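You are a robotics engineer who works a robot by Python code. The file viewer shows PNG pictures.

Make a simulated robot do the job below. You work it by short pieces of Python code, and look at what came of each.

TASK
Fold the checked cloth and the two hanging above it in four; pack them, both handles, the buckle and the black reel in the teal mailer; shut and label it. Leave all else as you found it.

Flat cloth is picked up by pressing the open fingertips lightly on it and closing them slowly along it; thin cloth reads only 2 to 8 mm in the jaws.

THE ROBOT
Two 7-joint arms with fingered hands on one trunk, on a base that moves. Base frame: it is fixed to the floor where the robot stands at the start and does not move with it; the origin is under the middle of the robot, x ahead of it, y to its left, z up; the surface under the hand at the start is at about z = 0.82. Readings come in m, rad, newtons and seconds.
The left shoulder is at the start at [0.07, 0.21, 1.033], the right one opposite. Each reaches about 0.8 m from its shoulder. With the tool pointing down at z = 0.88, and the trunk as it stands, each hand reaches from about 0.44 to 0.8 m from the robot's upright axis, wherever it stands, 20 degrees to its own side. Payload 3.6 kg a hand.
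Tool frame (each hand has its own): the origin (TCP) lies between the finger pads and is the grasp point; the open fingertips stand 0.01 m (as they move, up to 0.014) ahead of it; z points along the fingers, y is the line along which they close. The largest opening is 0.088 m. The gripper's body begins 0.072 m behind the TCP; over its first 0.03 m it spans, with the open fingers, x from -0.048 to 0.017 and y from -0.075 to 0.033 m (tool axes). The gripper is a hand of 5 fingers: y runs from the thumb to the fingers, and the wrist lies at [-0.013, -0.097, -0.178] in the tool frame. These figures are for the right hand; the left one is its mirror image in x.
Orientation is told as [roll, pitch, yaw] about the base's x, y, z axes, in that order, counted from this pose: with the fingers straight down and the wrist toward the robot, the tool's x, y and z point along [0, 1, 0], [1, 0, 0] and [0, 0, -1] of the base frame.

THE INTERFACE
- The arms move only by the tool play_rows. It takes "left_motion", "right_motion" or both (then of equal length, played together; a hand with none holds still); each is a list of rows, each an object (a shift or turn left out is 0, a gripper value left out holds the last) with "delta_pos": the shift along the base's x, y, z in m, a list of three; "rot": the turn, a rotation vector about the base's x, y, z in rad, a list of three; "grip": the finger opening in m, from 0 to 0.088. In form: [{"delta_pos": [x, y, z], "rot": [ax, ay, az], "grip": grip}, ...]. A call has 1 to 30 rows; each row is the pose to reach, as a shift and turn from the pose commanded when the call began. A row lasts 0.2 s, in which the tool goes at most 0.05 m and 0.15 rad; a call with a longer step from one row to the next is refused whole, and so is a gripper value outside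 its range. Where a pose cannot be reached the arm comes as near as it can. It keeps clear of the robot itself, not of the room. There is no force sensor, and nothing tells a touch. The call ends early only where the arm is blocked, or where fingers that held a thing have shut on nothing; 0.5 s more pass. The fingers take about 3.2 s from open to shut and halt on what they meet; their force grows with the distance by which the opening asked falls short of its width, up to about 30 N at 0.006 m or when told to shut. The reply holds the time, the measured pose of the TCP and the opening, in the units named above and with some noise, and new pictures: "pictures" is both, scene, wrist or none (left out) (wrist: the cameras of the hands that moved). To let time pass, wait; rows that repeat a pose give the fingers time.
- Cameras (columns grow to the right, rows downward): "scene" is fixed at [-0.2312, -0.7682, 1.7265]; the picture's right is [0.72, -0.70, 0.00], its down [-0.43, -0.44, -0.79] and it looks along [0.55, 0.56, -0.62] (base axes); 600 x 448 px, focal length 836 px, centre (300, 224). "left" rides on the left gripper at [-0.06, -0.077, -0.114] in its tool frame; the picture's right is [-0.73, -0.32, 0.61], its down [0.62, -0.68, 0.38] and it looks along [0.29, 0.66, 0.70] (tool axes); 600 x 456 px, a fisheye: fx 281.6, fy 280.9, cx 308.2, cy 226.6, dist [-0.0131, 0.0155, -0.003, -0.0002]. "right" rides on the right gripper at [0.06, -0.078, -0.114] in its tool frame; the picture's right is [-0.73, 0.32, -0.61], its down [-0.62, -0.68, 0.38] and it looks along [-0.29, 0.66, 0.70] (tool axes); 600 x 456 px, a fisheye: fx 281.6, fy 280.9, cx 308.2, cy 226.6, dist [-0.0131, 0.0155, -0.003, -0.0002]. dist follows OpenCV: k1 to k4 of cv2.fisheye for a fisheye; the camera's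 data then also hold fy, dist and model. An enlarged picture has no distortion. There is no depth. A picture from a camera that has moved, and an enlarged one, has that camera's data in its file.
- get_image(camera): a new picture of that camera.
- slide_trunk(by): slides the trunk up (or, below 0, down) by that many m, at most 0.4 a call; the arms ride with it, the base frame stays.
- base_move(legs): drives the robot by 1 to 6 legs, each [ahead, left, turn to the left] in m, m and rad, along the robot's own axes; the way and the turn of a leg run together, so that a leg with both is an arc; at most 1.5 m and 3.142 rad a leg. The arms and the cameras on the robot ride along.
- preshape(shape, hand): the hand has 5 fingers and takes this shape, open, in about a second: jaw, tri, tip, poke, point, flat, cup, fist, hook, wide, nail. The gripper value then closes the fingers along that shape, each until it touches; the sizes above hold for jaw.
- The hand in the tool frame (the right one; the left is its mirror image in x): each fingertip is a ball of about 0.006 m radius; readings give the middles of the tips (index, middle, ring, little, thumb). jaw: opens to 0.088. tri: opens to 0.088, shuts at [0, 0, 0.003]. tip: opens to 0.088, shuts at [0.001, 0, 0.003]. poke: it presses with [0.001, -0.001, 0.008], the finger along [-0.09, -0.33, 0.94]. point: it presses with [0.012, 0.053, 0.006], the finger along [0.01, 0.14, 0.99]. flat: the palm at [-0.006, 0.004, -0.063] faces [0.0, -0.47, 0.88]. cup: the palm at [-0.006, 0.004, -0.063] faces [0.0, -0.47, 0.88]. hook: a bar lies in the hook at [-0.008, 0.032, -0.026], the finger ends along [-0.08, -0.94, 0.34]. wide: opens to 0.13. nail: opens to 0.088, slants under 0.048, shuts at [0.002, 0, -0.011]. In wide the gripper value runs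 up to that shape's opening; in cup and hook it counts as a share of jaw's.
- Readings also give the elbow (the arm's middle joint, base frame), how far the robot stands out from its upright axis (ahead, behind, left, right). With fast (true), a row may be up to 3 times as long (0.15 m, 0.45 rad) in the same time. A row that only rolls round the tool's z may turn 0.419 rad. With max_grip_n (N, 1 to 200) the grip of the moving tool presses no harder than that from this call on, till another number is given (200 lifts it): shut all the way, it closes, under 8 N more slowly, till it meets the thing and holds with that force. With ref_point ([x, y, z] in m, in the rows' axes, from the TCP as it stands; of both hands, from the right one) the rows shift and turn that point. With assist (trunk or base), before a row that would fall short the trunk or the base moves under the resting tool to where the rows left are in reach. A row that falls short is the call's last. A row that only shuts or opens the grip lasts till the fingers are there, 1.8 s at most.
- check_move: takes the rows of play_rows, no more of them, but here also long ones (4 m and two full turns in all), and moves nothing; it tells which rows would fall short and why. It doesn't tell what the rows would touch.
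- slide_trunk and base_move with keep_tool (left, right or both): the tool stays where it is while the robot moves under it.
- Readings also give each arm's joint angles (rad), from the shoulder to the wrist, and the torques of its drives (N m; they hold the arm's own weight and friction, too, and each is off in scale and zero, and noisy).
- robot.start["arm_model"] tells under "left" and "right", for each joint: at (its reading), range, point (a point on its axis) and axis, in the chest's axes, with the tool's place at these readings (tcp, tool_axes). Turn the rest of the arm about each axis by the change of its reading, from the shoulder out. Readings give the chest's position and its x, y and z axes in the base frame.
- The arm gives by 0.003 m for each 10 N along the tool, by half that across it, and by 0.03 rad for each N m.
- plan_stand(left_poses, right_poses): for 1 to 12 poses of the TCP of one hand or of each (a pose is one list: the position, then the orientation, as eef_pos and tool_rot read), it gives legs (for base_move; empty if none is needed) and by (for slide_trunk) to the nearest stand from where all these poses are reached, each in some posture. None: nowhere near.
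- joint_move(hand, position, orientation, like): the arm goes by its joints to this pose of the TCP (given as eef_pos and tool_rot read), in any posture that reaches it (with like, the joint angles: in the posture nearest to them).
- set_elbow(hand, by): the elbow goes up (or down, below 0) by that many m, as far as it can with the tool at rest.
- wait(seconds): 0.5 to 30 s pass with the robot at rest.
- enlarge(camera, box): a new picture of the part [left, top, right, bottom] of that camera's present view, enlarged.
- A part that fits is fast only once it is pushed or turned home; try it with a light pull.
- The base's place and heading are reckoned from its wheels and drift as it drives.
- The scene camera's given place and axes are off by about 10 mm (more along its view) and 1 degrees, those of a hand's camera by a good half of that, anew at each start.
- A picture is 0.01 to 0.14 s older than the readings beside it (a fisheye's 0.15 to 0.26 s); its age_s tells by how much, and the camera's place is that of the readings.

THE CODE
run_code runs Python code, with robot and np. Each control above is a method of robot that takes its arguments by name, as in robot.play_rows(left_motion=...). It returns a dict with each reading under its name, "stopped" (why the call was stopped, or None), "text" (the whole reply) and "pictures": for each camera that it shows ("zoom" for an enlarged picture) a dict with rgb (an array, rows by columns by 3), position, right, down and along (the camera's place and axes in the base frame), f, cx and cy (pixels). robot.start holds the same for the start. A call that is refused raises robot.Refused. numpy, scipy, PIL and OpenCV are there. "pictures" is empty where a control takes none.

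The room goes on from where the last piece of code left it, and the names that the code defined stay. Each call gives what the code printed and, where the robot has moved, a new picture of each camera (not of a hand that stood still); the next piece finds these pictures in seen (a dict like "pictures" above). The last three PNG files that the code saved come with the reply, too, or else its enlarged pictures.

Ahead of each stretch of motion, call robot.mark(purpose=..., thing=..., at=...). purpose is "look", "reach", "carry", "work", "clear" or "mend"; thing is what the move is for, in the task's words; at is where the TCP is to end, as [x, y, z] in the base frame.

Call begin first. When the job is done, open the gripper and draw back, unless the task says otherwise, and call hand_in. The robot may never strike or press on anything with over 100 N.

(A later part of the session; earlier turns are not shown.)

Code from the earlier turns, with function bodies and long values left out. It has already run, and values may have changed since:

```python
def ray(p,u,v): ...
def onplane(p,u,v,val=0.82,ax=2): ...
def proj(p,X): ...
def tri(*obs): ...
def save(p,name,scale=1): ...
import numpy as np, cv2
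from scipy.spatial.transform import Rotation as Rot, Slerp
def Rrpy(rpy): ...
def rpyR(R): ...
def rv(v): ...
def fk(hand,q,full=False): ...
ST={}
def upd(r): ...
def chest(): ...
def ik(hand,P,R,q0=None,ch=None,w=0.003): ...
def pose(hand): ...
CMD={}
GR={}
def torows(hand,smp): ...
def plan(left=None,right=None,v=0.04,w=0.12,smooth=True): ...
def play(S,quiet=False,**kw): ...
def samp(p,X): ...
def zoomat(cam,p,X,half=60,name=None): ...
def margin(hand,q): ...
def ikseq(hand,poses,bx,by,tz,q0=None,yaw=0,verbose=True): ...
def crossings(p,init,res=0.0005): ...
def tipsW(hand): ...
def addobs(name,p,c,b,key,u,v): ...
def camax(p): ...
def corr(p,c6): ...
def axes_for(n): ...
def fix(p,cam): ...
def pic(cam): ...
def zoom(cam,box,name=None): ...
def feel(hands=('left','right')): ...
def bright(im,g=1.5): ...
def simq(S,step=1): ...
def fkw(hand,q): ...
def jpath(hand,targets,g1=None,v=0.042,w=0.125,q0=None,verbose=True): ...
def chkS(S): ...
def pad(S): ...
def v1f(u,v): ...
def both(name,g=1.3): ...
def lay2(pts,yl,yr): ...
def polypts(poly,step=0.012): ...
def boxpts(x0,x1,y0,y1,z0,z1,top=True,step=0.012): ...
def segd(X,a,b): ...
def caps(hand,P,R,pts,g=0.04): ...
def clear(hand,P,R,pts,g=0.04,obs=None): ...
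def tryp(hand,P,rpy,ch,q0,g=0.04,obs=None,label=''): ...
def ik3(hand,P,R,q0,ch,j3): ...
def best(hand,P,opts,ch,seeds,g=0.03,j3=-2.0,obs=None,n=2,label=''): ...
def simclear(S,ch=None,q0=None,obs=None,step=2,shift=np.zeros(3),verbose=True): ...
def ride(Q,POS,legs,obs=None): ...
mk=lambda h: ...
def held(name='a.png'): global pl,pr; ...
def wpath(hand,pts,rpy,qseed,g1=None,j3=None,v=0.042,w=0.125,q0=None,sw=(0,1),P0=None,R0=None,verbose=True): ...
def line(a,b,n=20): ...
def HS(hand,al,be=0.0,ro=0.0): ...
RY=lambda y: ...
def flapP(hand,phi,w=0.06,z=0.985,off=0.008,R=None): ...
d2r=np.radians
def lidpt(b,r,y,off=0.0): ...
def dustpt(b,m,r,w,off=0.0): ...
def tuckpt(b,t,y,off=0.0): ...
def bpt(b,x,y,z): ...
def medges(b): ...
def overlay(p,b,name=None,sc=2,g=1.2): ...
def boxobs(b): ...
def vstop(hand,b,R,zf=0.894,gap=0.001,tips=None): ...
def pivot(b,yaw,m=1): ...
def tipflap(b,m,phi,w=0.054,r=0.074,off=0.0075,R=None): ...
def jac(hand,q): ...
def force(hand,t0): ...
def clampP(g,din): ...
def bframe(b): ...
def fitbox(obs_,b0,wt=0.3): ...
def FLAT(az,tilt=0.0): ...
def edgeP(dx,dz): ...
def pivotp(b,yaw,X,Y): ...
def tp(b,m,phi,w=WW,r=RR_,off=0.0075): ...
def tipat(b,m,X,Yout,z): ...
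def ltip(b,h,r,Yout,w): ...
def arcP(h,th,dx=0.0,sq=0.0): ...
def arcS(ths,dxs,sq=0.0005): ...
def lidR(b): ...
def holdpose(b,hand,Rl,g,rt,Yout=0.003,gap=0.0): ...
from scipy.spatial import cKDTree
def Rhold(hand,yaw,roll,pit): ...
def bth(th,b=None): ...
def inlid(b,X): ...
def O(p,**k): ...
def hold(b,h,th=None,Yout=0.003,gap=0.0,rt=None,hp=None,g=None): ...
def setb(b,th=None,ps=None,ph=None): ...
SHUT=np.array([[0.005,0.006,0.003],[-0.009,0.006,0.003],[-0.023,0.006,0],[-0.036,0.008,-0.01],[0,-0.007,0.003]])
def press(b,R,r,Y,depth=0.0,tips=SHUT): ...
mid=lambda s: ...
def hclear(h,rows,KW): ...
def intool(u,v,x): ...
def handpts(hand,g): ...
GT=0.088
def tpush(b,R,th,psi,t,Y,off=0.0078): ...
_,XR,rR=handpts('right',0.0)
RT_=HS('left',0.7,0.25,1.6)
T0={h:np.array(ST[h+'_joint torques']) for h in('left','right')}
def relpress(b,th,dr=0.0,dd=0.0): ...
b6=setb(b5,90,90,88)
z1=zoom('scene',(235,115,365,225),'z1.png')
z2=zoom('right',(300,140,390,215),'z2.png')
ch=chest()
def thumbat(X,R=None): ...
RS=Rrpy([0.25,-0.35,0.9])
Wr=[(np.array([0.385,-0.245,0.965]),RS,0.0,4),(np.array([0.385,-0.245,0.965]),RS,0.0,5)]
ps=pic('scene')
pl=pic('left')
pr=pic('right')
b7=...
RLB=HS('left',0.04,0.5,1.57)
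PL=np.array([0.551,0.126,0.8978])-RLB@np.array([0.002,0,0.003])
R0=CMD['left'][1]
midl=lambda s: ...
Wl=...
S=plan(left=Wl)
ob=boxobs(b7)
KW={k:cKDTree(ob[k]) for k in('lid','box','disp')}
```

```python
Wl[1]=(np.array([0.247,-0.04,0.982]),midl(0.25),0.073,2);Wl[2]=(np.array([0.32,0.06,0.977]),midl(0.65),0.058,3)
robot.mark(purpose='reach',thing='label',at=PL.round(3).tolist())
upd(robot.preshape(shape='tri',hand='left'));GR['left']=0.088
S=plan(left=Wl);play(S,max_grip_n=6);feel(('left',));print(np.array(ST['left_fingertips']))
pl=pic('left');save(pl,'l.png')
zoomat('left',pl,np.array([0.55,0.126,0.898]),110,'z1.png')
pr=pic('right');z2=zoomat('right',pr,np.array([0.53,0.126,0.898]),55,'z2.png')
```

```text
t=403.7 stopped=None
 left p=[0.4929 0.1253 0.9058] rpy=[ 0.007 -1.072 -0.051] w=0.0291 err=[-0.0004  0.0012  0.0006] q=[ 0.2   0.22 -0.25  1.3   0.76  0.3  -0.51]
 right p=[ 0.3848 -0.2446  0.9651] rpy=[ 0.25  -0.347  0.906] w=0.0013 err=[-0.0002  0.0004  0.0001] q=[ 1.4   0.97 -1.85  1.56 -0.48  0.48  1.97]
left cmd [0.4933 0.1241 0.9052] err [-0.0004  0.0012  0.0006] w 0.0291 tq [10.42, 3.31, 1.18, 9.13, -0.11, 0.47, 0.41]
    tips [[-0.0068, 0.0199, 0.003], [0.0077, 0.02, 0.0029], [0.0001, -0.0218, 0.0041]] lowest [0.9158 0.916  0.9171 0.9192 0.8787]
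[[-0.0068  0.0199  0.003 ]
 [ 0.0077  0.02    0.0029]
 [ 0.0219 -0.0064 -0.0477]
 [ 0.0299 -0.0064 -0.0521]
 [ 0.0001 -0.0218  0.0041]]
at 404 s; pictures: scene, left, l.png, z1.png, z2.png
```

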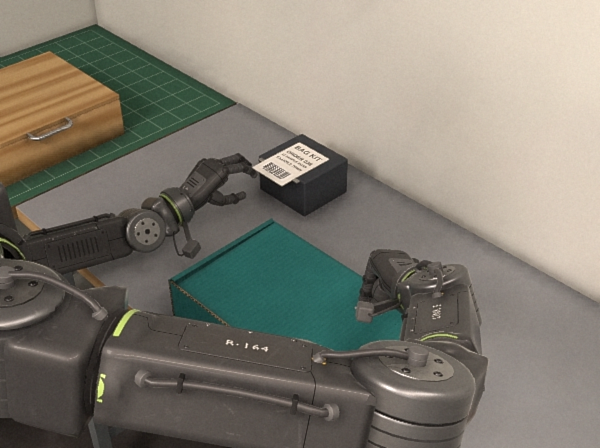

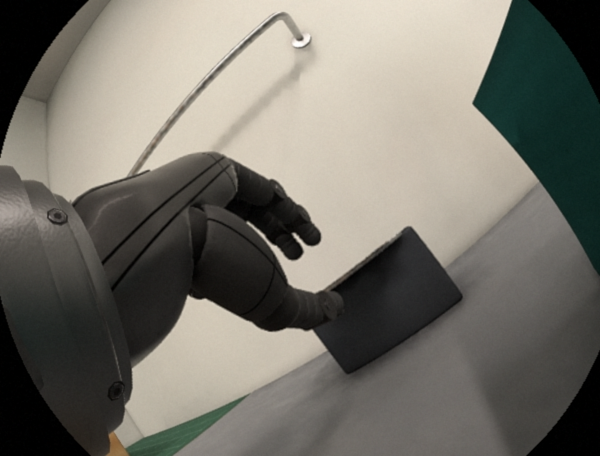

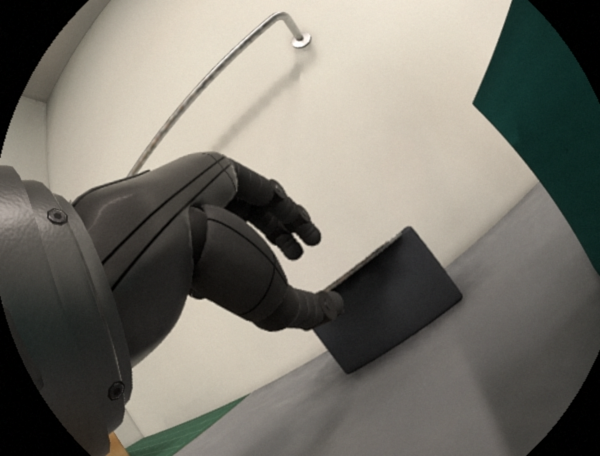

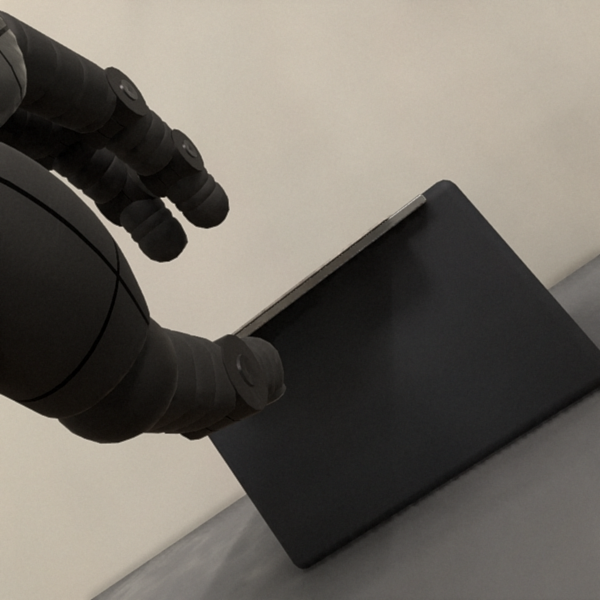

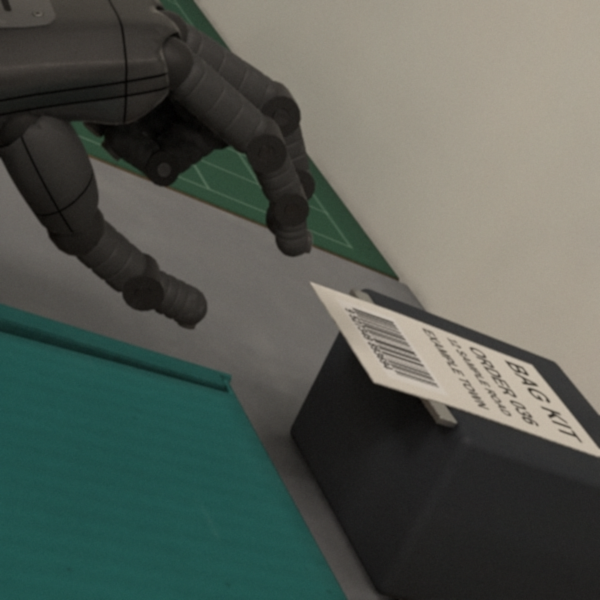

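```python
z1=zoomat('left',pl,np.array([0.55,0.126,0.898]),110,'z1.png')
tw=tipsW('left');print(tw.round(4),pl['position'])
for i,n in((0,'index'),(1,'middle'),(4,'thumb')): print(n,np.round(proj(z2,tw[i]),0),np.round(proj(z1,tw[i]),0))
print('FR',tri((z1,387,218),(z2,375,385)),'plR',tri((z1,424,196),(z2,437,423)))
for n,X in(('FL',[0.5378,0.1637,0.898]),('FR',[0.5379,0.0879,0.8972]),('plR',[0.5648,0.0781,0.8954])): print(n,np.round(proj(z2,np.array(X)),0),np.round(proj(z1,np.array(X)),0))
```

```text
[[0.5047 0.1179 0.9218]
 [0.5053 0.1324 0.922 ]
 [0.449  0.1491 0.9231]
 [0.4455 0.1573 0.9252]
 [0.4861 0.1258 0.8847]] [0.353  0.0769 0.8878]
index [296. 252.] [204. 200.]
middle [285. 233.] [161. 236.]
thumb [198. 318.] [250. 365.]
FR (array([0.5404, 0.0895, 0.895 ]), [0.0017, 0.0017]) plR (array([0.5636, 0.0781, 0.894 ]), [0.0013, 0.0013])
FL [309. 283.] [172. 359.]
FR [372. 385.] [380. 205.]
plR [441. 424.] [417. 190.]
at 404 s; pictures: z1.png
```

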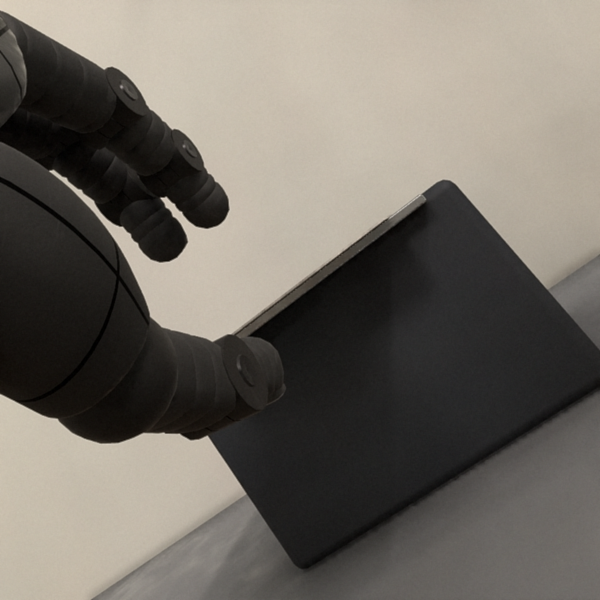

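```python
PL=np.array([0.553,0.1252,0.8955])-RLB@np.array([0,-0.001,0.003]);print(PL)
S={'left':[(PL+[-0.035,0,0.002],RLB,0.027),(PL+[-0.015,0,0],RLB,0.024),(PL+[-0.004,0,0],RLB,0.021),(PL,RLB,0.017),(PL,RLB,0.0)]}
play(S,max_grip_n=6);feel(('left',));print(tipsW('left').round(4))
pl=pic('left');zoomat('left',pl,np.array([0.55,0.126,0.898]),110,'z1.png')
pr=pic('right');z2=zoomat('right',pr,np.array([0.56,0.126,0.898]),45,'z2.png')
```

```text
[0.5508 0.1253 0.8978]
t=406.4 stopped=None
 left p=[0.5504 0.1266 0.8989] rpy=[ 0.005 -1.072 -0.049] w=0.0000 err=[-0.0004  0.0013  0.0011] q=[ 0.45  0.22 -0.39  0.95  0.73  0.43 -0.35]
 right p=[ 0.3848 -0.2446  0.965 ] rpy=[ 0.25  -0.347  0.906] w=0.0000 err=[-0.0002  0.0004  0.    ] q=[ 1.39  0.97 -1.85  1.56 -0.48  0.48  1.97]
left cmd [0.5508 0.1253 0.8978] err [-0.0004  0.0013  0.0011] w 0.0 tq [12.82, 3.77, 0.88, 6.71, -0.18, 0.16, 0.39]
    tips [[-0.0068, 0.004, 0.004], [0.0071, 0.0037, 0.002], [0.0004, -0.0069, 0.0024]] lowest [0.8945 0.8952 0.9114 0.9132 0.8857]
[[0.5555 0.1196 0.9005]
 [0.5542 0.1335 0.9012]
 [0.505  0.1497 0.9174]
 [0.5018 0.1593 0.9192]
 [0.5492 0.1271 0.8917]]
at 406 s; pictures: scene, left, z1.png, z2.png
```

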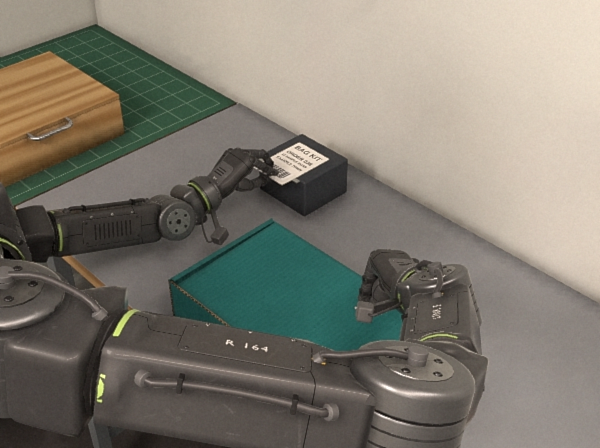

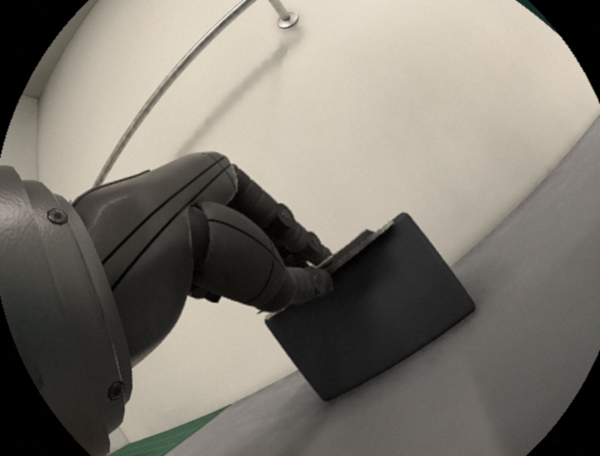

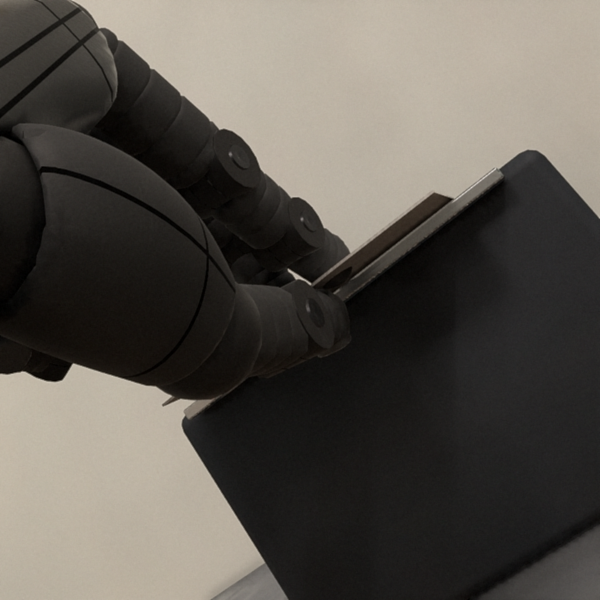

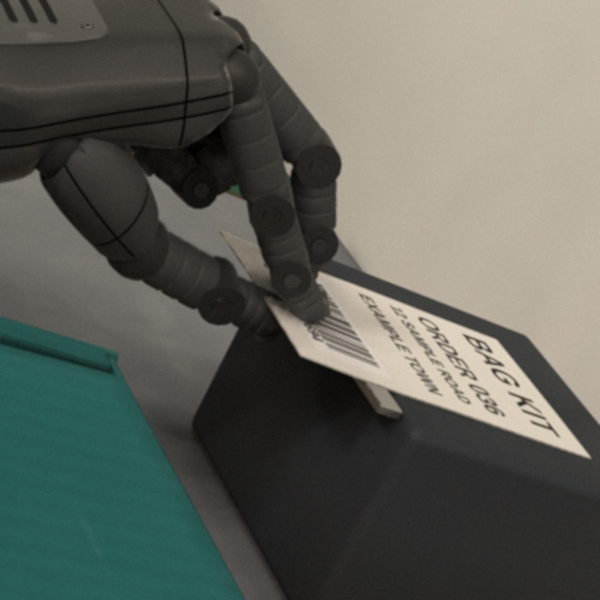

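```python
T0['left']=np.array(ST['left_joint torques'])
robot.mark(purpose='work',thing='label (pull off the dispenser)',at=(PL+[-0.09,0,0.08]).round(3).tolist())
S={'left':[(PL+np.array(d),RLB,0.0) for d in ([-0.001,0,0.004],[-0.004,0,0.009],[-0.009,0,0.015],[-0.015,0,0.021])]}
play(S);feel(('left',));print(force('left',T0['left']))
pr=pic('right');z2=zoomat('right',pr,np.array([0.56,0.126,0.898]),45,'z2.png');z1=zoom('scene',(215,115,365,225),'z1.png')
```

```text
t=407.8 stopped=None
 left p=[0.536  0.1264 0.9186] rpy=[ 0.005 -1.07  -0.049] w=0.0000 err=[ 0.0002  0.0011 -0.0002] q=[ 0.36  0.21 -0.29  1.14  0.74  0.3  -0.46]
 right p=[ 0.385  -0.2444  0.9649] rpy=[ 0.25  -0.346  0.906] w=0.0017 err=[ 0.      0.0006 -0.0001] q=[ 1.4   0.97 -1.85  1.56 -0.48  0.48  1.97]
left cmd [0.5358 0.1253 0.9188] err [ 0.0002  0.0011 -0.0002] w 0.0 tq [12.31, 4.02, 0.97, 8.83, -0.14, 0.55, 0.5]
    tips [[-0.0062, 0.0017, 0.0035], [0.0065, 0.0035, 0.0032], [-0.0002, -0.0058, 0.0025]] lowest [0.9124 0.9141 0.9339 0.9359 0.9063]
[-6.4 -0.3  3.2]
at 408 s; pictures: scene, left, z2.png, z1.png
```

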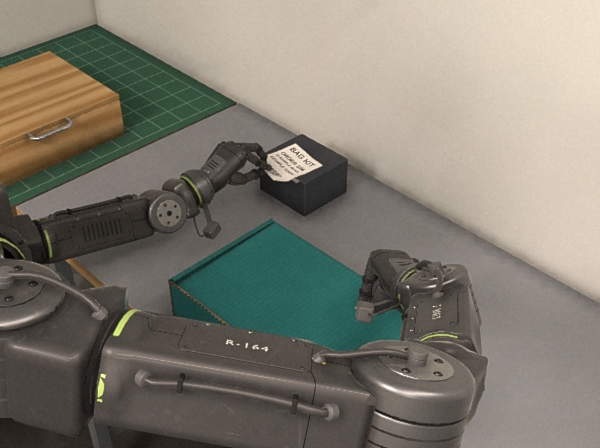

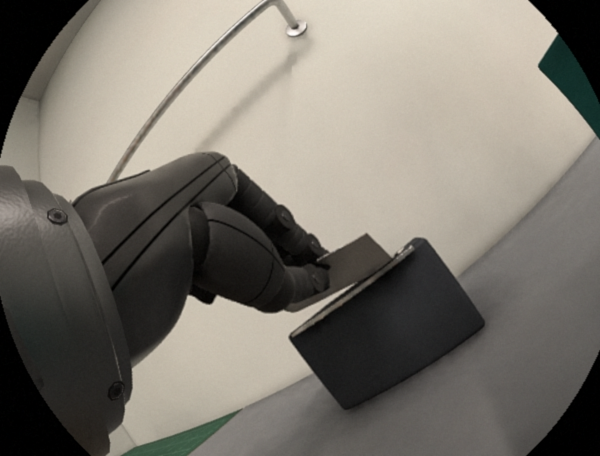

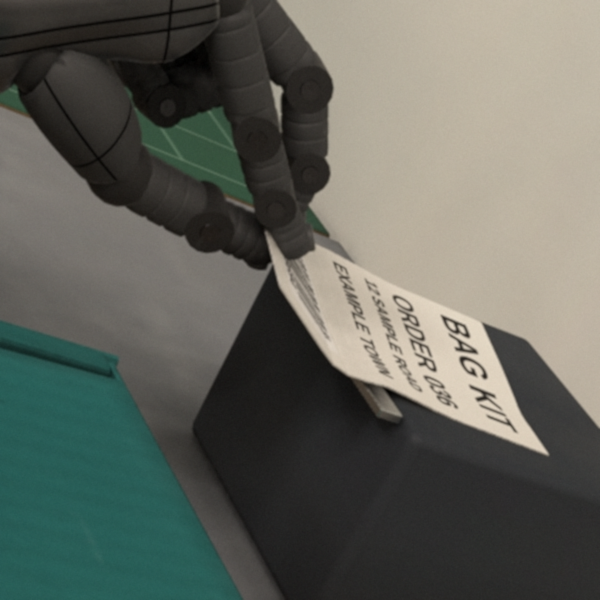

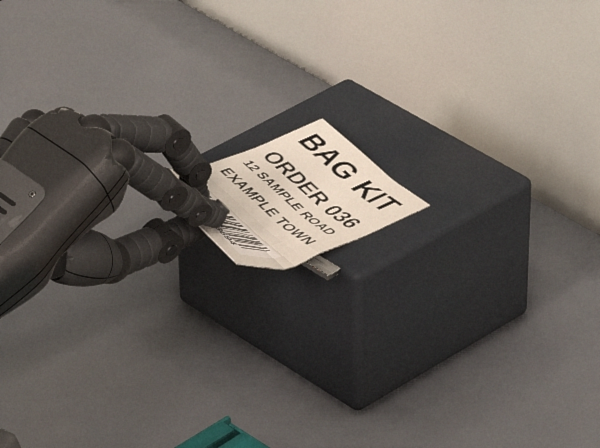

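```python
robot.mark(purpose='carry',thing='label',at=[0.33,-0.12,0.94])
S=plan(left=[(np.array([0.515,0.125,0.95]),RLB,0.0,2),(np.array([0.47,0.105,1.005]),RLB,0.0,3),(np.array([0.41,0.04,1.02]),RLB,0.0,3)]);chkS(S)
play(S);feel(('left',))
pr=pic('right');z2=zoomat('right',pr,np.array([0.44,0.04,0.99]),75,'z2.png');ps=pic('scene');z1=zoomat('scene',ps,np.array([0.44,0.04,0.99]),75,'z1.png')
```

```text
8 rows; every row is in reach
t=410.5 stopped=None
 left p=[0.4096 0.041  1.0204] rpy=[-0.005 -1.066 -0.038] w=0.0000 err=[-0.0004  0.001   0.0004] q=[ 0.08  0.34 -0.52  1.97  2.08  0.59 -1.86]
 right p=[ 0.385  -0.2447  0.965 ] rpy=[ 0.25  -0.347  0.906] w=0.0000 err=[0.     0.0003 0.    ] q=[ 1.39  0.97 -1.85  1.55 -0.48  0.48  1.97]
left cmd [0.41 0.04 1.02] err [-0.0004  0.001   0.0004] w 0.0 tq [7.46, 2.77, 1.45, 8.24, -0.51, -0.27, 0.52]
    tips [[-0.0062, 0.0017, 0.0035], [0.0067, 0.0053, 0.0033], [-0.0002, -0.0058, 0.0025]] lowest [1.0142 1.0174 1.0378 1.04   1.0081]
at 411 s; pictures: scene, left, z2.png, z1.png
```

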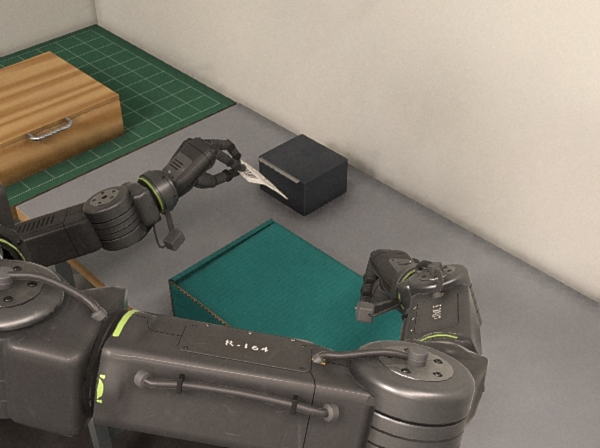

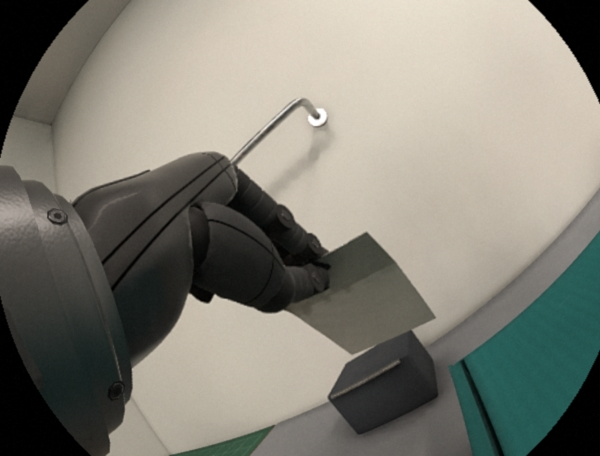

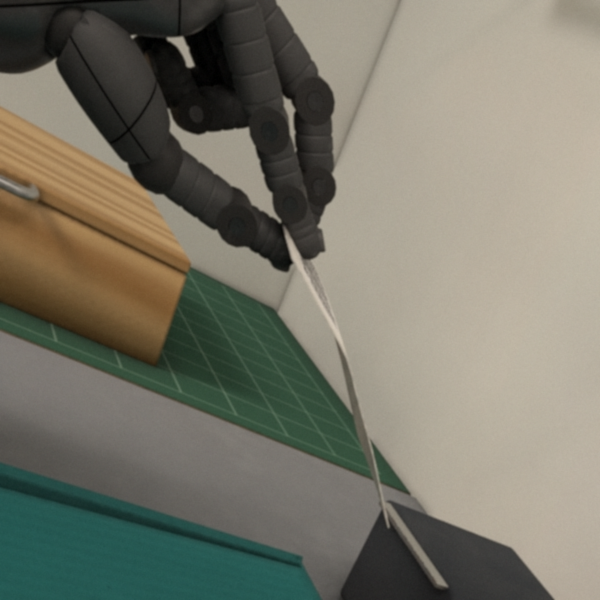

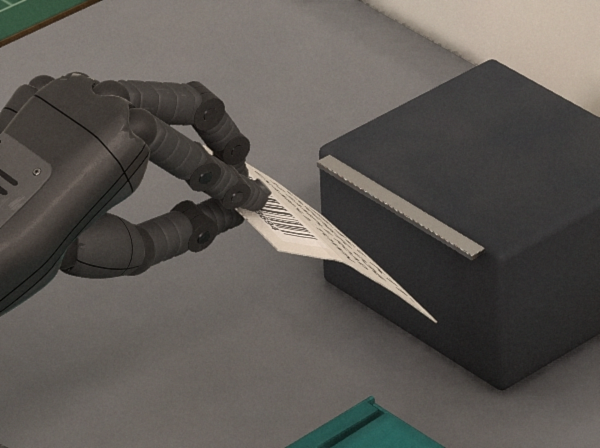

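```python
pl=pic('left');z3=zoom('left',(270,215,450,375),'z3.png')
NR=tri((pl,367,232),(z1,279,249));FR=tri((pl,436,318),(z1,437,322));print(NR,FR)
print(tri((pl,367,232),(z2,284,225)),tri((pl,436,318),(z2,388,527)))
c=np.array(pl['position']);d=ray(pl,351,354);d/=np.linalg.norm(d)
for s in np.arange(0.19,0.27,0.01):
    X=c+s*d;print(round(s,2),X.round(3),round(np.linalg.norm(X-FR[0]),4),np.round(proj(z2,X)),np.round(proj(z1,X)))
print(tipsW('left').round(4)[[0,1,4]])
```

```text
(array([0.4007, 0.0056, 1.0161]), [0.0003, 0.0003]) (array([0.4828, 0.0103, 0.9385]), [0.0006, 0.0006])
(array([0.3948, 0.0055, 1.0202]), [0.0049, 0.0049]) (array([0.4803, 0.01  , 0.9402]), [0.0015, 0.0015])
0.19 [0.44  0.065 0.962] 0.0726 [289. 396.] [263. 260.]
0.2 [0.449 0.068 0.959] 0.0702 [303. 405.] [275. 251.]
0.21 [0.458 0.072 0.957] 0.0691 [317. 414.] [286. 243.]
0.22 [0.467 0.076 0.955] 0.0695 [330. 423.] [297. 234.]
0.23 [0.476 0.08  0.953] 0.0713 [342. 431.] [308. 226.]
0.24 [0.485 0.084 0.951] 0.0744 [354. 439.] [318. 218.]
0.25 [0.494 0.087 0.948] 0.0786 [366. 447.] [329. 210.]
0.26 [0.503 0.091 0.946] 0.0839 [377. 454.] [340. 202.]
0.27 [0.512 0.095 0.944] 0.0899 [388. 461.] [350. 194.]
[[0.4132 0.0346 1.0202]
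 [0.4153 0.0475 1.0234]
 [0.409  0.0408 1.0141]]
at 411 s; pictures: z3.png
```

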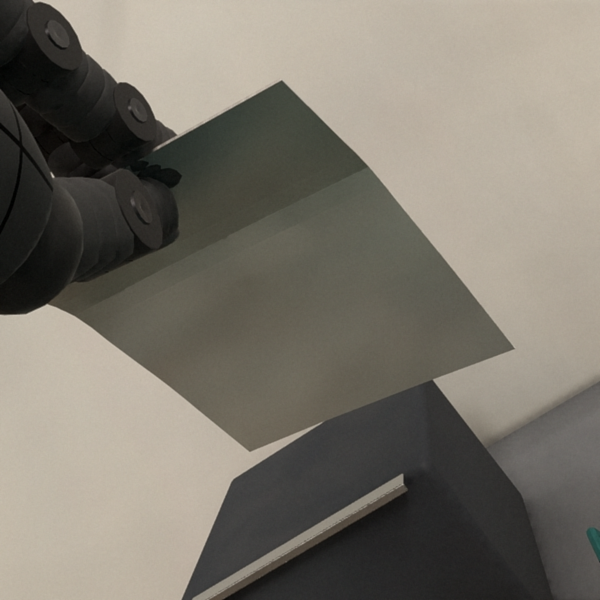

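```python
Pc,Rc=pose('left');FE=np.array([0.4835,0.0472,0.9435]);fe=Rc.T@(FE-Pc)   # far-edge middle in tool frame
pin=np.array([0,-0.001,0.003]);Lp=np.linalg.norm(fe-pin);print(fe,Lp)
RA=rv(np.array([0,0,d2r(1.0)]))@rv(np.array([-d2r(7),0,0]))@RLB;print((RA@(fe-pin)).round(4))
YL=0.0
E=lidpt(b7,0.045,YL,0.0015);print(E)
ex=bframe(b7)[1][:,0]
v0=RA@(fe-pin);a0=np.arctan2(-v0[2],v0@ex);ylat=v0-ex*(v0@ex);ylat[2]=0
def lay(a,slack=0.0,R=None,lat=1.0):
    R=RA if R is None else R;L=Lp-slack;return E-ex*L*np.cos(a)+np.array([0,0,L*np.sin(a)])-lat*ylat-R@pin
print(np.degrees(a0),ylat)
P1=lay(a0)
R0=CMD['left'][1];midl=lambda s:rv(s*Rot.from_matrix(RA@R0.T).as_rotvec())@R0
Wl=[(np.array([0.365,-0.06,1.018]),midl(0.6),0.0,3),(P1+[0,0.003,0.014],RA,0.0,3),(P1+[0,0,0.003],RA,0.0,2)]
S=plan(left=Wl)
RB=rv(np.array([0,0.05,0]))@RA
arc=[(lay(a,sl,RB,lt),RB,0.0) for a,sl,lt in((d2r(38),0.001,0.9),(d2r(30),0.002,0.7),(d2r(22),0.003,0.5),(d2r(15),0.003,0.3),(d2r(10),0.003,0.2))]
SS={'left':S['left']+arc};chkS(SS);simclear(SS,obs={'box':boxobs(b7)['box']})
print([x[0].round(3).tolist() for x in SS['left']])
ob=boxobs(b7);KW={k:cKDTree(ob[k]) for k in('lid','box')};hclear('left',arc[-2:],KW)
nm,XL,rL=handpts('left',0.0);XL=XL@RB.T+arc[-1][0]
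for rpy in((0.25,-0.35,0.9),(0.45,-0.2,1.2),(0.3,-0.3,1.3),(0.1,-0.4,1.5),(0.0,-0.5,1.57),(0.5,0,1.2)):
    R=Rrpy(rpy);P=press(b7,R,0.085,0.0);XX=XR@R.T+P;D=np.linalg.norm(XL[:,None]-XX[None],axis=2)-rL[:,None]-rR[None];i,j=np.unravel_index(D.argmin(),D.shape)
    q,e,a=ik('right',P,R,np.array(ST['right_joint angles']),chest());print(rpy,round(D.min(),3),nm[i],nm[j],q.round(1),round(e,3),(SHUT@R.T).round(3).tolist())
```

```text
[ 0.0095 -0.0317  0.1016] 0.1036841178492773
[ 0.0721 -0.0012 -0.0745]
[ 0.4127 -0.1432  0.9109]
45.92311584948646 [ 0.     -0.0024  0.    ]
13 rows; every row is in reach
left maxerr 0.000 minmargin 0.34 q [-0.01 -0.03 -0.91  1.61  1.46  0.92 -1.44] el [-0.07  0.11  0.95] {'box': (-0.004, 'thumb2', 12)}
[[0.393, 0.004, 1.02], [0.378, -0.029, 1.019], [0.365, -0.06, 1.018], [0.353, -0.093, 1.014], [0.343, -0.124, 1.008], [0.338, -0.139, 1.002], [0.338, -0.141, 0.996], [0.338, -0.142, 0.991], [0.33, -0.142, 0.977], [0.323, -0.143, 0.964], [0.317, -0.143, 0.951], [0.313, -0.144, 0.939], [0.312, -0.144, 0.931]]
0 [ 0.313 -0.144  0.939] 0.0 {'lid': (0.02, 'th'), 'box': (0.017, 'th')}
1 [ 0.312 -0.144  0.931] 0.0 {'lid': (0.012, 'th'), 'box': (0.008, 'th')}
(0.25, -0.35, 0.9) 0.026 f th2 [ 0.3  0.5 -0.8  1.2  0.1  0.9  0.6] 0.0 [[-0.001, 0.006, 0.006], [0.01, -0.002, 0.004], [0.02, -0.013, 0.003], [0.025, -0.029, 0.005], [0.0, 0.002, -0.007]]
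(0.45, -0.2, 1.2) 0.037 f th [ 0.6  0.6 -1.1  1.1  0.1  1.   1. ] 0.0 [[-0.002, 0.006, 0.006], [0.011, 0.001, 0.002], [0.023, -0.006, -0.002], [0.034, -0.018, -0.001], [-0.002, 0.001, -0.007]]
(0.3, -0.3, 1.3) 0.038 f f [ 0.7  0.5 -1.2  0.8  0.1  1.3  1. ] 0.0 [[-0.003, 0.005, 0.006], [0.01, 0.002, 0.003], [0.023, -0.004, 0.002], [0.034, -0.016, 0.004], [-0.001, 0.001, -0.007]]
(0.1, -0.4, 1.5) 0.036 f f [ 0.7  0.4 -1.1  0.8  0.   1.4  0.9] 0.014 [[-0.005, 0.004, 0.005], [0.009, 0.003, 0.006], [0.023, -0.001, 0.006], [0.035, -0.012, 0.01], [0.0, 0.002, -0.007]]
(0.0, -0.5, 1.57) 0.036 f f [ 0.6  0.4 -1.1  0.9  0.   1.4  0.8] 0.024 [[-0.005, 0.004, 0.005], [0.009, 0.003, 0.007], [0.022, -0.001, 0.008], [0.034, -0.012, 0.012], [0.001, 0.003, -0.007]]
(0.5, 0, 1.2) 0.035 f th [ 0.7  0.7 -1.2  1.2  0.   0.8  1.2] 0.0 [[-0.001, 0.007, 0.005], [0.011, 0.002, -0.0], [0.023, -0.006, -0.004], [0.033, -0.018, -0.002], [-0.003, 0.0, -0.007]]
at 411 s; pictures: scene
```

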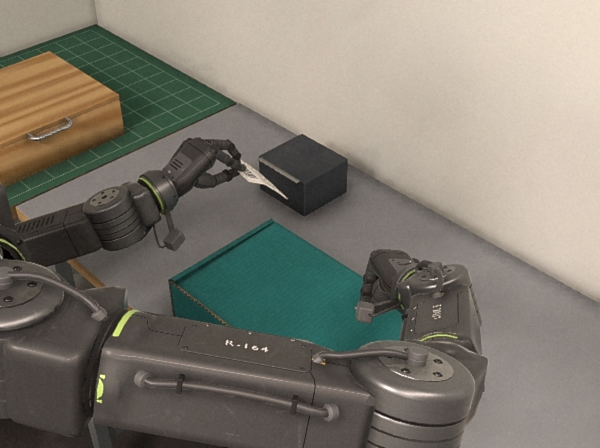

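```python
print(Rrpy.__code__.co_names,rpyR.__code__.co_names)
import types
used=set()
def names(c):
    s=set(c.co_names)
    for k in c.co_consts:
        if isinstance(k,types.CodeType): s|=names(k)
    return s
for n,f in list(globals().items()):
    if isinstance(f,types.FunctionType) and f.__globals__ is globals(): used|={(x,n) for x in names(f.__code__)}
mine={'RB','RA','FE','fe','pin','Lp','E','ex','v0','a0','P1','Pc','Rc','NR','FR','c','d','D','XL','rL','XR','rR','PL','RLB','RS','RT','RT_','RL','RP','O','W','S','GH','GT','HP','KD','KW','OFF','C0','T0','YT','YL','nm','ob','obs','mid','press','hold','out','res','ch','X','P','R','L','q','e','a','i','j','n','s','t0','z1','z2','z3'}
print(sorted((x,n) for x,n in used if x in mine))
```

```text
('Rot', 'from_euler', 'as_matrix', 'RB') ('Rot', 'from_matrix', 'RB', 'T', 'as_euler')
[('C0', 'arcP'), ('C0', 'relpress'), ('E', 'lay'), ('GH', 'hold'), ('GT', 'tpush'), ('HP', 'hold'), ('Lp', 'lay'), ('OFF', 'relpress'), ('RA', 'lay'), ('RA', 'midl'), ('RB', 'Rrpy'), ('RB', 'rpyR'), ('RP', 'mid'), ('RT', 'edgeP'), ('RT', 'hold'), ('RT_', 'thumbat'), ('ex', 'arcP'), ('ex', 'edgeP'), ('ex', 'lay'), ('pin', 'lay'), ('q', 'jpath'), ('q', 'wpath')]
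at 411 s; pictures: none, as the robot has not moved
```

```python
RLay=RB.copy();RB=np.array([[0,1,0],[1,0,0],[0,0,-1.0]]).T
print(rpyR(CMD['right'][1]),ST['right_tool_rot'],rpyR(CMD['left'][1]),ST['left_tool_rot'])
for rpy in((0.25,-0.35,0.9),(0.45,-0.2,1.2),(0.3,-0.3,1.3),(0.1,-0.4,1.5),(0.0,-0.5,1.57),(0.5,0,1.2),(0.2,-0.45,1.25)):
    R=Rrpy(rpy);P=press(b7,R,0.085,0.0);XX=XR@R.T+P;D=np.linalg.norm(XL[:,None]-XX[None],axis=2)-rL[:,None]-rR[None];i,j=np.unravel_index(D.argmin(),D.shape)
    q,e,a=ik('right',P,R,np.array(ST['right_joint angles']),chest());print(rpy,round(D.min(),3),nm[i],nm[j],q.round(1),round(e,3),(SHUT@R.T).round(3).tolist())
```

```text
[ 0.25 -0.35  0.9 ] [0.25, -0.347, 0.906] [-0.0015 -1.0708 -0.0383] [-0.005, -1.066, -0.038]
(0.25, -0.35, 0.9) 0.032 f th [ 1.3  0.8 -1.9  1.6 -0.5  0.2  2. ] 0.0 [[-0.001, 0.008, 0.0], [0.011, 0.001, -0.003], [0.022, -0.008, -0.003], [0.034, -0.018, 0.003], [-0.004, -0.004, -0.005]]
(0.45, -0.2, 1.2) 0.04 f f [ 1.3  0.5 -1.9  1.1 -0.5  0.9  2. ] 0.0 [[-0.003, 0.008, 0.001], [0.009, 0.004, -0.005], [0.022, -0.0, -0.009], [0.038, -0.005, -0.005], [-0.004, -0.005, -0.004]]
(0.3, -0.3, 1.3) 0.041 f f [ 1.3  0.6 -1.8  1.2 -0.5  0.8  1.8] 0.0 [[-0.004, 0.007, 0.0], [0.009, 0.005, -0.004], [0.023, 0.002, -0.005], [0.038, -0.002, 0.001], [-0.002, -0.005, -0.005]]
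(0.1, -0.4, 1.5) 0.039 f f [ 1.2  0.6 -1.7  1.2 -0.5  0.8  1.6] 0.0 [[-0.005, 0.007, 0.0], [0.009, 0.006, -0.001], [0.023, 0.005, 0.0], [0.037, 0.002, 0.009], [-0.001, -0.005, -0.005]]
(0.0, -0.5, 1.57) 0.038 f f [ 1.2  0.6 -1.7  1.2 -0.4  0.9  1.4] 0.0 [[-0.005, 0.007, 0.0], [0.009, 0.007, 0.0], [0.023, 0.005, 0.003], [0.036, 0.002, 0.013], [-0.0, -0.005, -0.006]]
(0.5, 0, 1.2) 0.04 f f [ 1.4  0.4 -2.   1.1 -0.5  1.   2.2] 0.0 [[-0.003, 0.008, -0.0], [0.008, 0.003, -0.007], [0.021, -0.002, -0.011], [0.037, -0.006, -0.008], [-0.004, -0.006, -0.003]]
(0.2, -0.45, 1.25) 0.04 f th [ 1.2  0.7 -1.7  1.3 -0.4  0.7  1.7] 0.0 [[-0.003, 0.008, 0.001], [0.01, 0.004, -0.002], [0.024, -0.0, -0.002], [0.037, -0.006, 0.006], [-0.002, -0.005, -0.006]]
at 411 s; pictures: none, as the robot has not moved
```

```python
robot.mark(purpose='carry',thing='label',at=arc[-1][0].round(3).tolist())
play(S);feel(('left',))
pr=pic('right');z2=zoomat('right',pr,np.array([0.385,-0.143,0.945]),130,'z2.png');ps=pic('scene');z1=zoomat('scene',ps,np.array([0.385,-0.143,0.945]),75,'z1.png')
pl=pic('left');z3=zoom('left',(270,215,450,375),'z3.png')
```

```text
t=412.7 stopped=None
 left p=[ 0.3383 -0.1407  0.9909] rpy=[-0.255 -1.061  0.201] w=0.0000 err=[-0.0001  0.001   0.0002] q=[ 0.13  0.02 -0.96  1.73  1.65  0.98 -1.6 ]
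 right p=[ 0.3849 -0.2449  0.965 ] rpy=[ 0.25  -0.347  0.906] w=0.0000 err=[-0.0001  0.0001  0.    ] q=[ 1.4   0.97 -1.85  1.56 -0.48  0.48  1.97]
left cmd [ 0.3384 -0.1417  0.9907] err [-0.0001  0.001   0.0002] w 0.0 tq [7.41, -2.12, 0.37, 8.91, -0.53, -0.16, 0.42]
    tips [[-0.0076, 0.0031, 0.0041], [0.0082, 0.0036, 0.0026], [-0.0002, -0.0058, 0.0025]] lowest [0.9866 0.9858 1.0052 1.006  0.9787]
at 413 s; pictures: scene, left, z2.png, z1.png, z3.png
```

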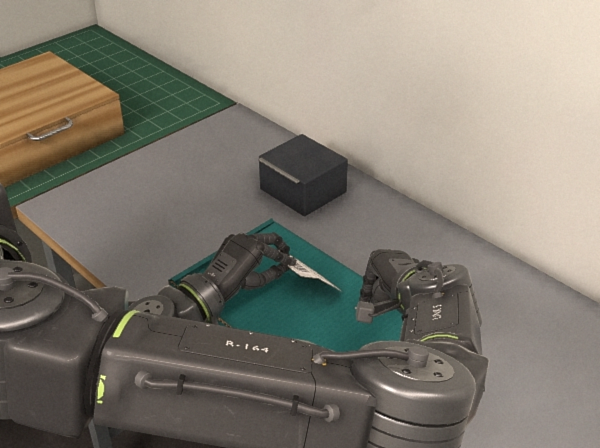

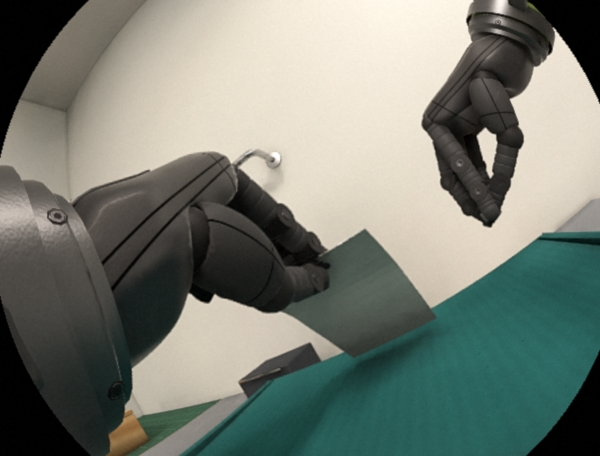

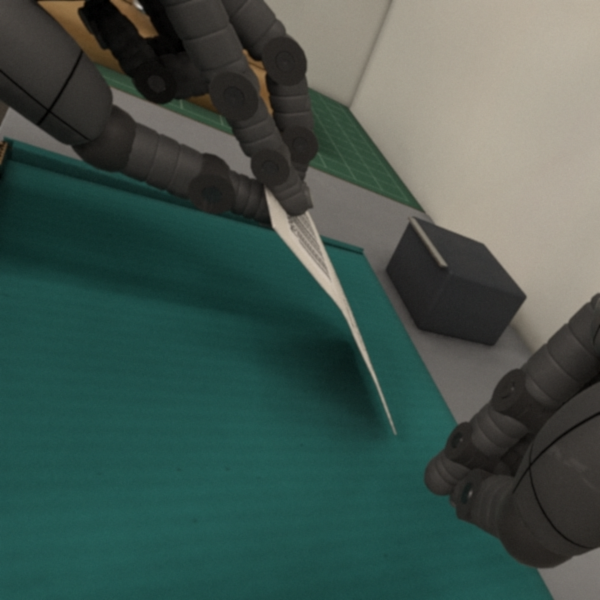

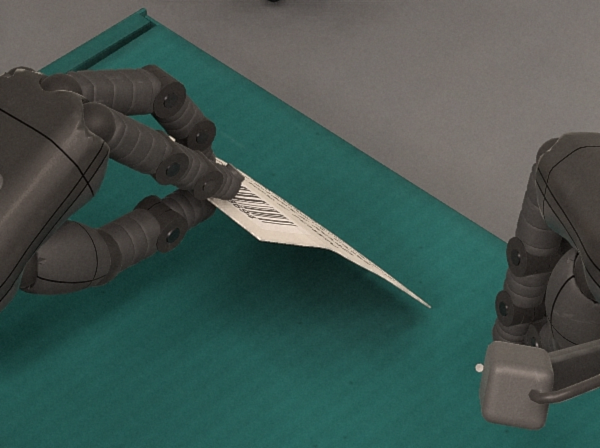

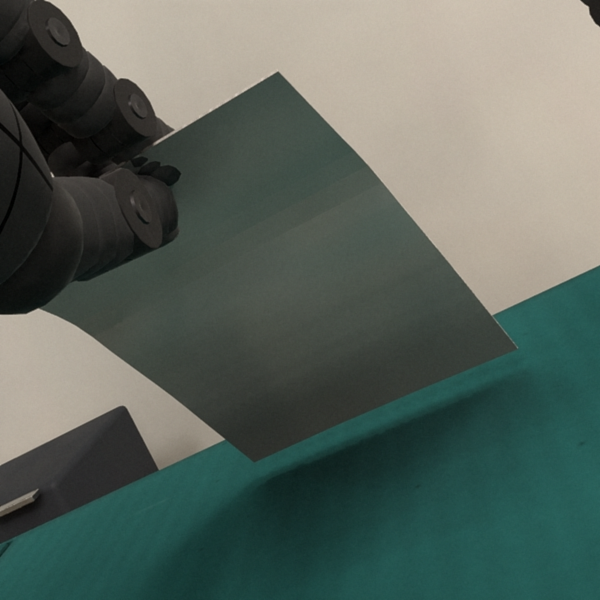

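```python
F1=tri((z3,517,349),(z1,431,308),(z2,396,435));N1=tri((z3,279,71),(z1,259,240),(z2,272,225));print(F1,N1,'lid z there',lidpt(b7,0.047,0,0.0015))
dz=np.clip(F1[0][2]-0.9109-0.003,-0.002,0.005);print(dz)
arc=[(lay(a0,0,RA)-[0,0,dz+0.001],RA,0.0)]+[(lay(a,sl,RLay,lt)-[0,0,dz*k],RLay,0.0) for a,sl,lt,k in((d2r(39),0.001,0.9,1),(d2r(31),0.002,0.7,1),(d2r(23),0.003,0.5,0.7),(d2r(16),0.003,0.3,0.4),(d2r(11),0.003,0.2,0.2))]
print([x[0].round(3).tolist() for x in arc])
play({'left':arc});feel(('left',))
pr=pic('right');z2=zoomat('right',pr,np.array([0.36,-0.143,0.92]),130,'z2.png');ps=pic('scene');z1=zoomat('scene',ps,np.array([0.365,-0.143,0.92]),75,'z1.png')
pl=pic('left');z3=zoom('left',(250,170,480,375),'z3.png')
```

```text
(array([ 0.4122, -0.1801,  0.9136]), [0.0008, 0.0009, 0.0014]) (array([ 0.3309, -0.1769,  0.9932]), [0.0008, 0.001, 0.0013]) lid z there [ 0.4107 -0.1433  0.9109]
-0.0002623677458846148
[[0.338, -0.142, 0.987], [0.331, -0.142, 0.978], [0.323, -0.143, 0.966], [0.318, -0.143, 0.953], [0.314, -0.144, 0.941], [0.312, -0.144, 0.933]]
t=414.4 stopped=None
 left p=[ 0.312  -0.1429  0.9335] rpy=[-0.234 -1.011  0.183] w=0.0008 err=[0.0002 0.0012 0.0009] q=[ 0.06  0.04 -1.    1.63  1.57  1.01 -1.46]
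 right p=[ 0.3849 -0.2449  0.965 ] rpy=[ 0.25  -0.347  0.906] w=0.0008 err=[-0.0001  0.0001  0.    ] q=[ 1.4   0.97 -1.85  1.56 -0.48  0.48  1.97]
left cmd [ 0.3118 -0.1441  0.9326] err [0.0002 0.0012 0.0009] w 0.0008 tq [5.19, -3.05, 0.09, 8.82, -0.66, -0.04, 0.47]
    tips [[-0.0077, 0.0037, 0.0032], [0.0082, 0.0036, 0.0026], [-0.0013, -0.0046, 0.0011]] lowest [0.9299 0.9282 0.9504 0.9514 0.9232]
at 414 s; pictures: scene, left, z2.png, z1.png, z3.png
```

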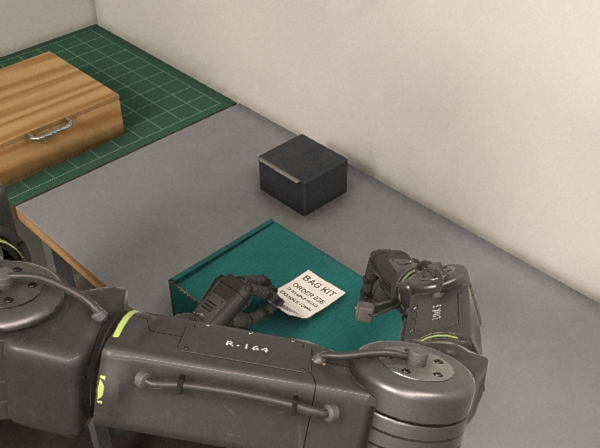

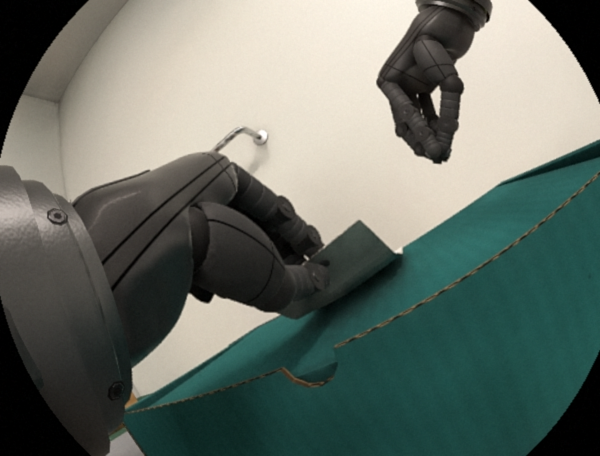

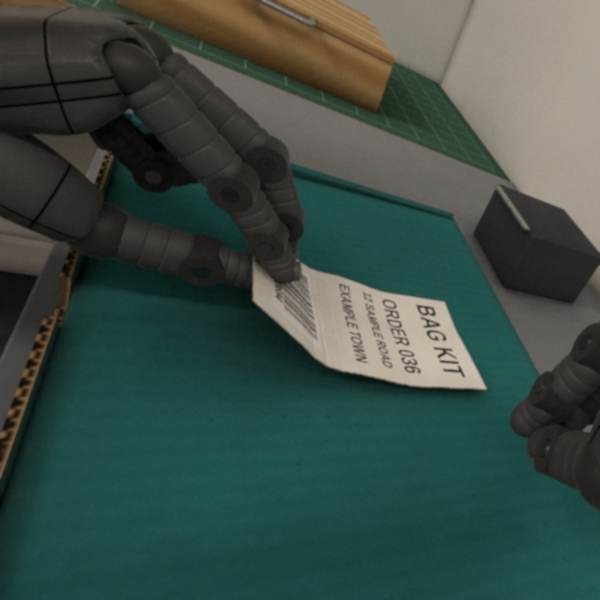

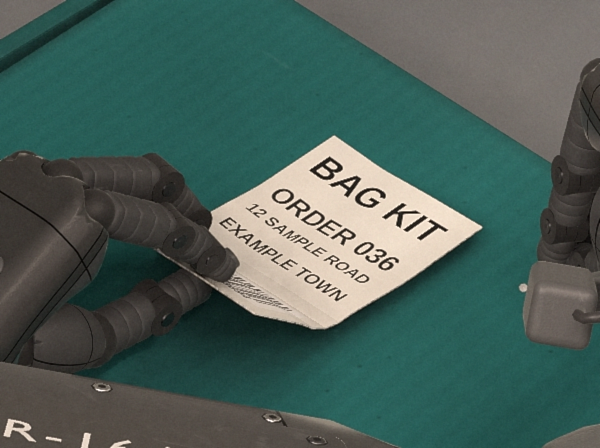

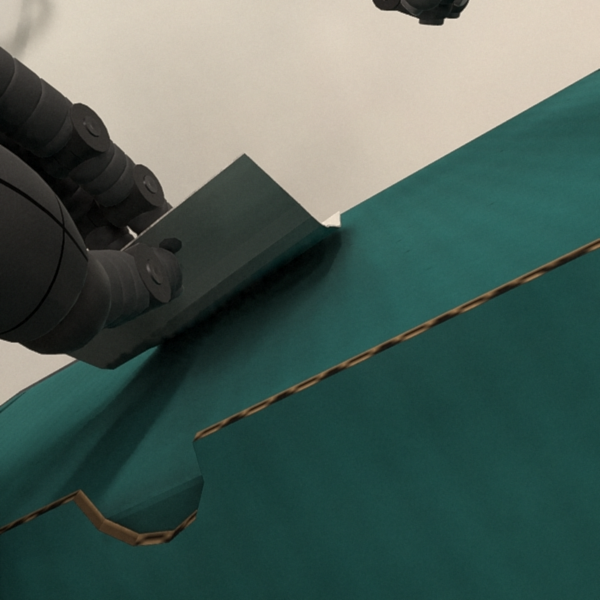

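```python
A=tri((z1,333,135),(z2,444,300));Bq=tri((z1,483,228),(z2,487,389));Cq=tri((z1,325,329),(z2,326,367));Nq=tri((z1,250,314),(z2,252,301),(z3,244,153));print(A,Bq,Cq,Nq,sep='\n')
print(np.degrees(np.arctan2(-(A[0]-Bq[0])[0],(A[0]-Bq[0])[1])),np.degrees(np.arctan2((Bq[0]-Cq[0])[1],(Bq[0]-Cq[0])[0])))
RPr=Rrpy([0.15,-0.35,1.1]);tt=np.array(ST['right_fingertips']);print((tt@RPr.T).round(4))
```

```text
(array([ 0.4086, -0.1124,  0.9156]), [0.0001, 0.0001])
(array([ 0.4068, -0.1894,  0.9225]), [0.0005, 0.0005])
(array([ 0.3337, -0.1865,  0.9232]), [0.0016, 0.0016])
(array([ 0.3066, -0.178 ,  0.9417]), [0.0012, 0.0024, 0.0013])
-1.2851798137404171 -2.2840456401726064
[[-0.0062 -0.0003 -0.0026]
 [ 0.0092 -0.0012 -0.0026]
 [ 0.021  -0.0075 -0.0032]
 [ 0.0331 -0.0146  0.0059]
 [ 0.0001 -0.0076 -0.002 ]]
at 414 s; pictures: none, as the robot has not moved
```

```python
PR1=np.array([0.384,-0.143,0.9165])
S=plan(right=[(np.array([0.385,-0.175,0.95]),RPr,0.0,3),(PR1+[0,-0.002,0.012],RPr,0.0,2),(PR1+[0,0,0.004],RPr,0.0,1),(PR1,RPr,0.0,2)]);chkS(S)
robot.mark(purpose='work',thing='label (press onto the lid)',at=PR1.round(3).tolist())
play(S);feel()
pr=pic('right');save(pr,'r.png');pl=pic('left');z3=zoom('left',(250,170,480,375),'z3.png')
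```

```text
8 rows; every row is in reach
t=416.3 stopped=None
 left p=[ 0.3113 -0.1432  0.9333] rpy=[-0.234 -1.011  0.183] w=0.0004 err=[-0.0005  0.0009  0.0007] q=[ 0.06  0.03 -1.    1.63  1.57  1.01 -1.46]
 right p=[ 0.3837 -0.1419  0.9193] rpy=[ 0.148 -0.347  1.107] w=0.0002 err=[-0.0003  0.0011  0.0028] q=[ 1.31  0.7  -1.85  1.46 -0.55  0.38  1.9 ]
left cmd [ 0.3118 -0.1441  0.9326] err [-0.0005  0.0009  0.0007] w 0.0004 tq [5.5, -2.8, 0.19, 8.84, -0.73, -0.03, 0.5]
    tips [[-0.0068, 0.003, 0.003], [0.008, 0.0044, 0.0035], [-0.0003, -0.0053, 0.0022]] lowest [0.9291 0.9282 0.9502 0.9512 0.9217]
right cmd [ 0.384  -0.143   0.9165] err [-0.0003  0.0011  0.0028] w 0.0002 tq [10.06, 0.7, 3.26, -0.07, -0.26, -0.14, 0.0]
    tips [[0.0054, -0.0022, 0.0016], [-0.0092, 0.002, 0.0022], [-0.0039, -0.0066, -0.0001]] lowest [0.9118 0.9107 0.9102 0.9193 0.9106]
at 416 s; pictures: scene, right, r.png, z3.png
```

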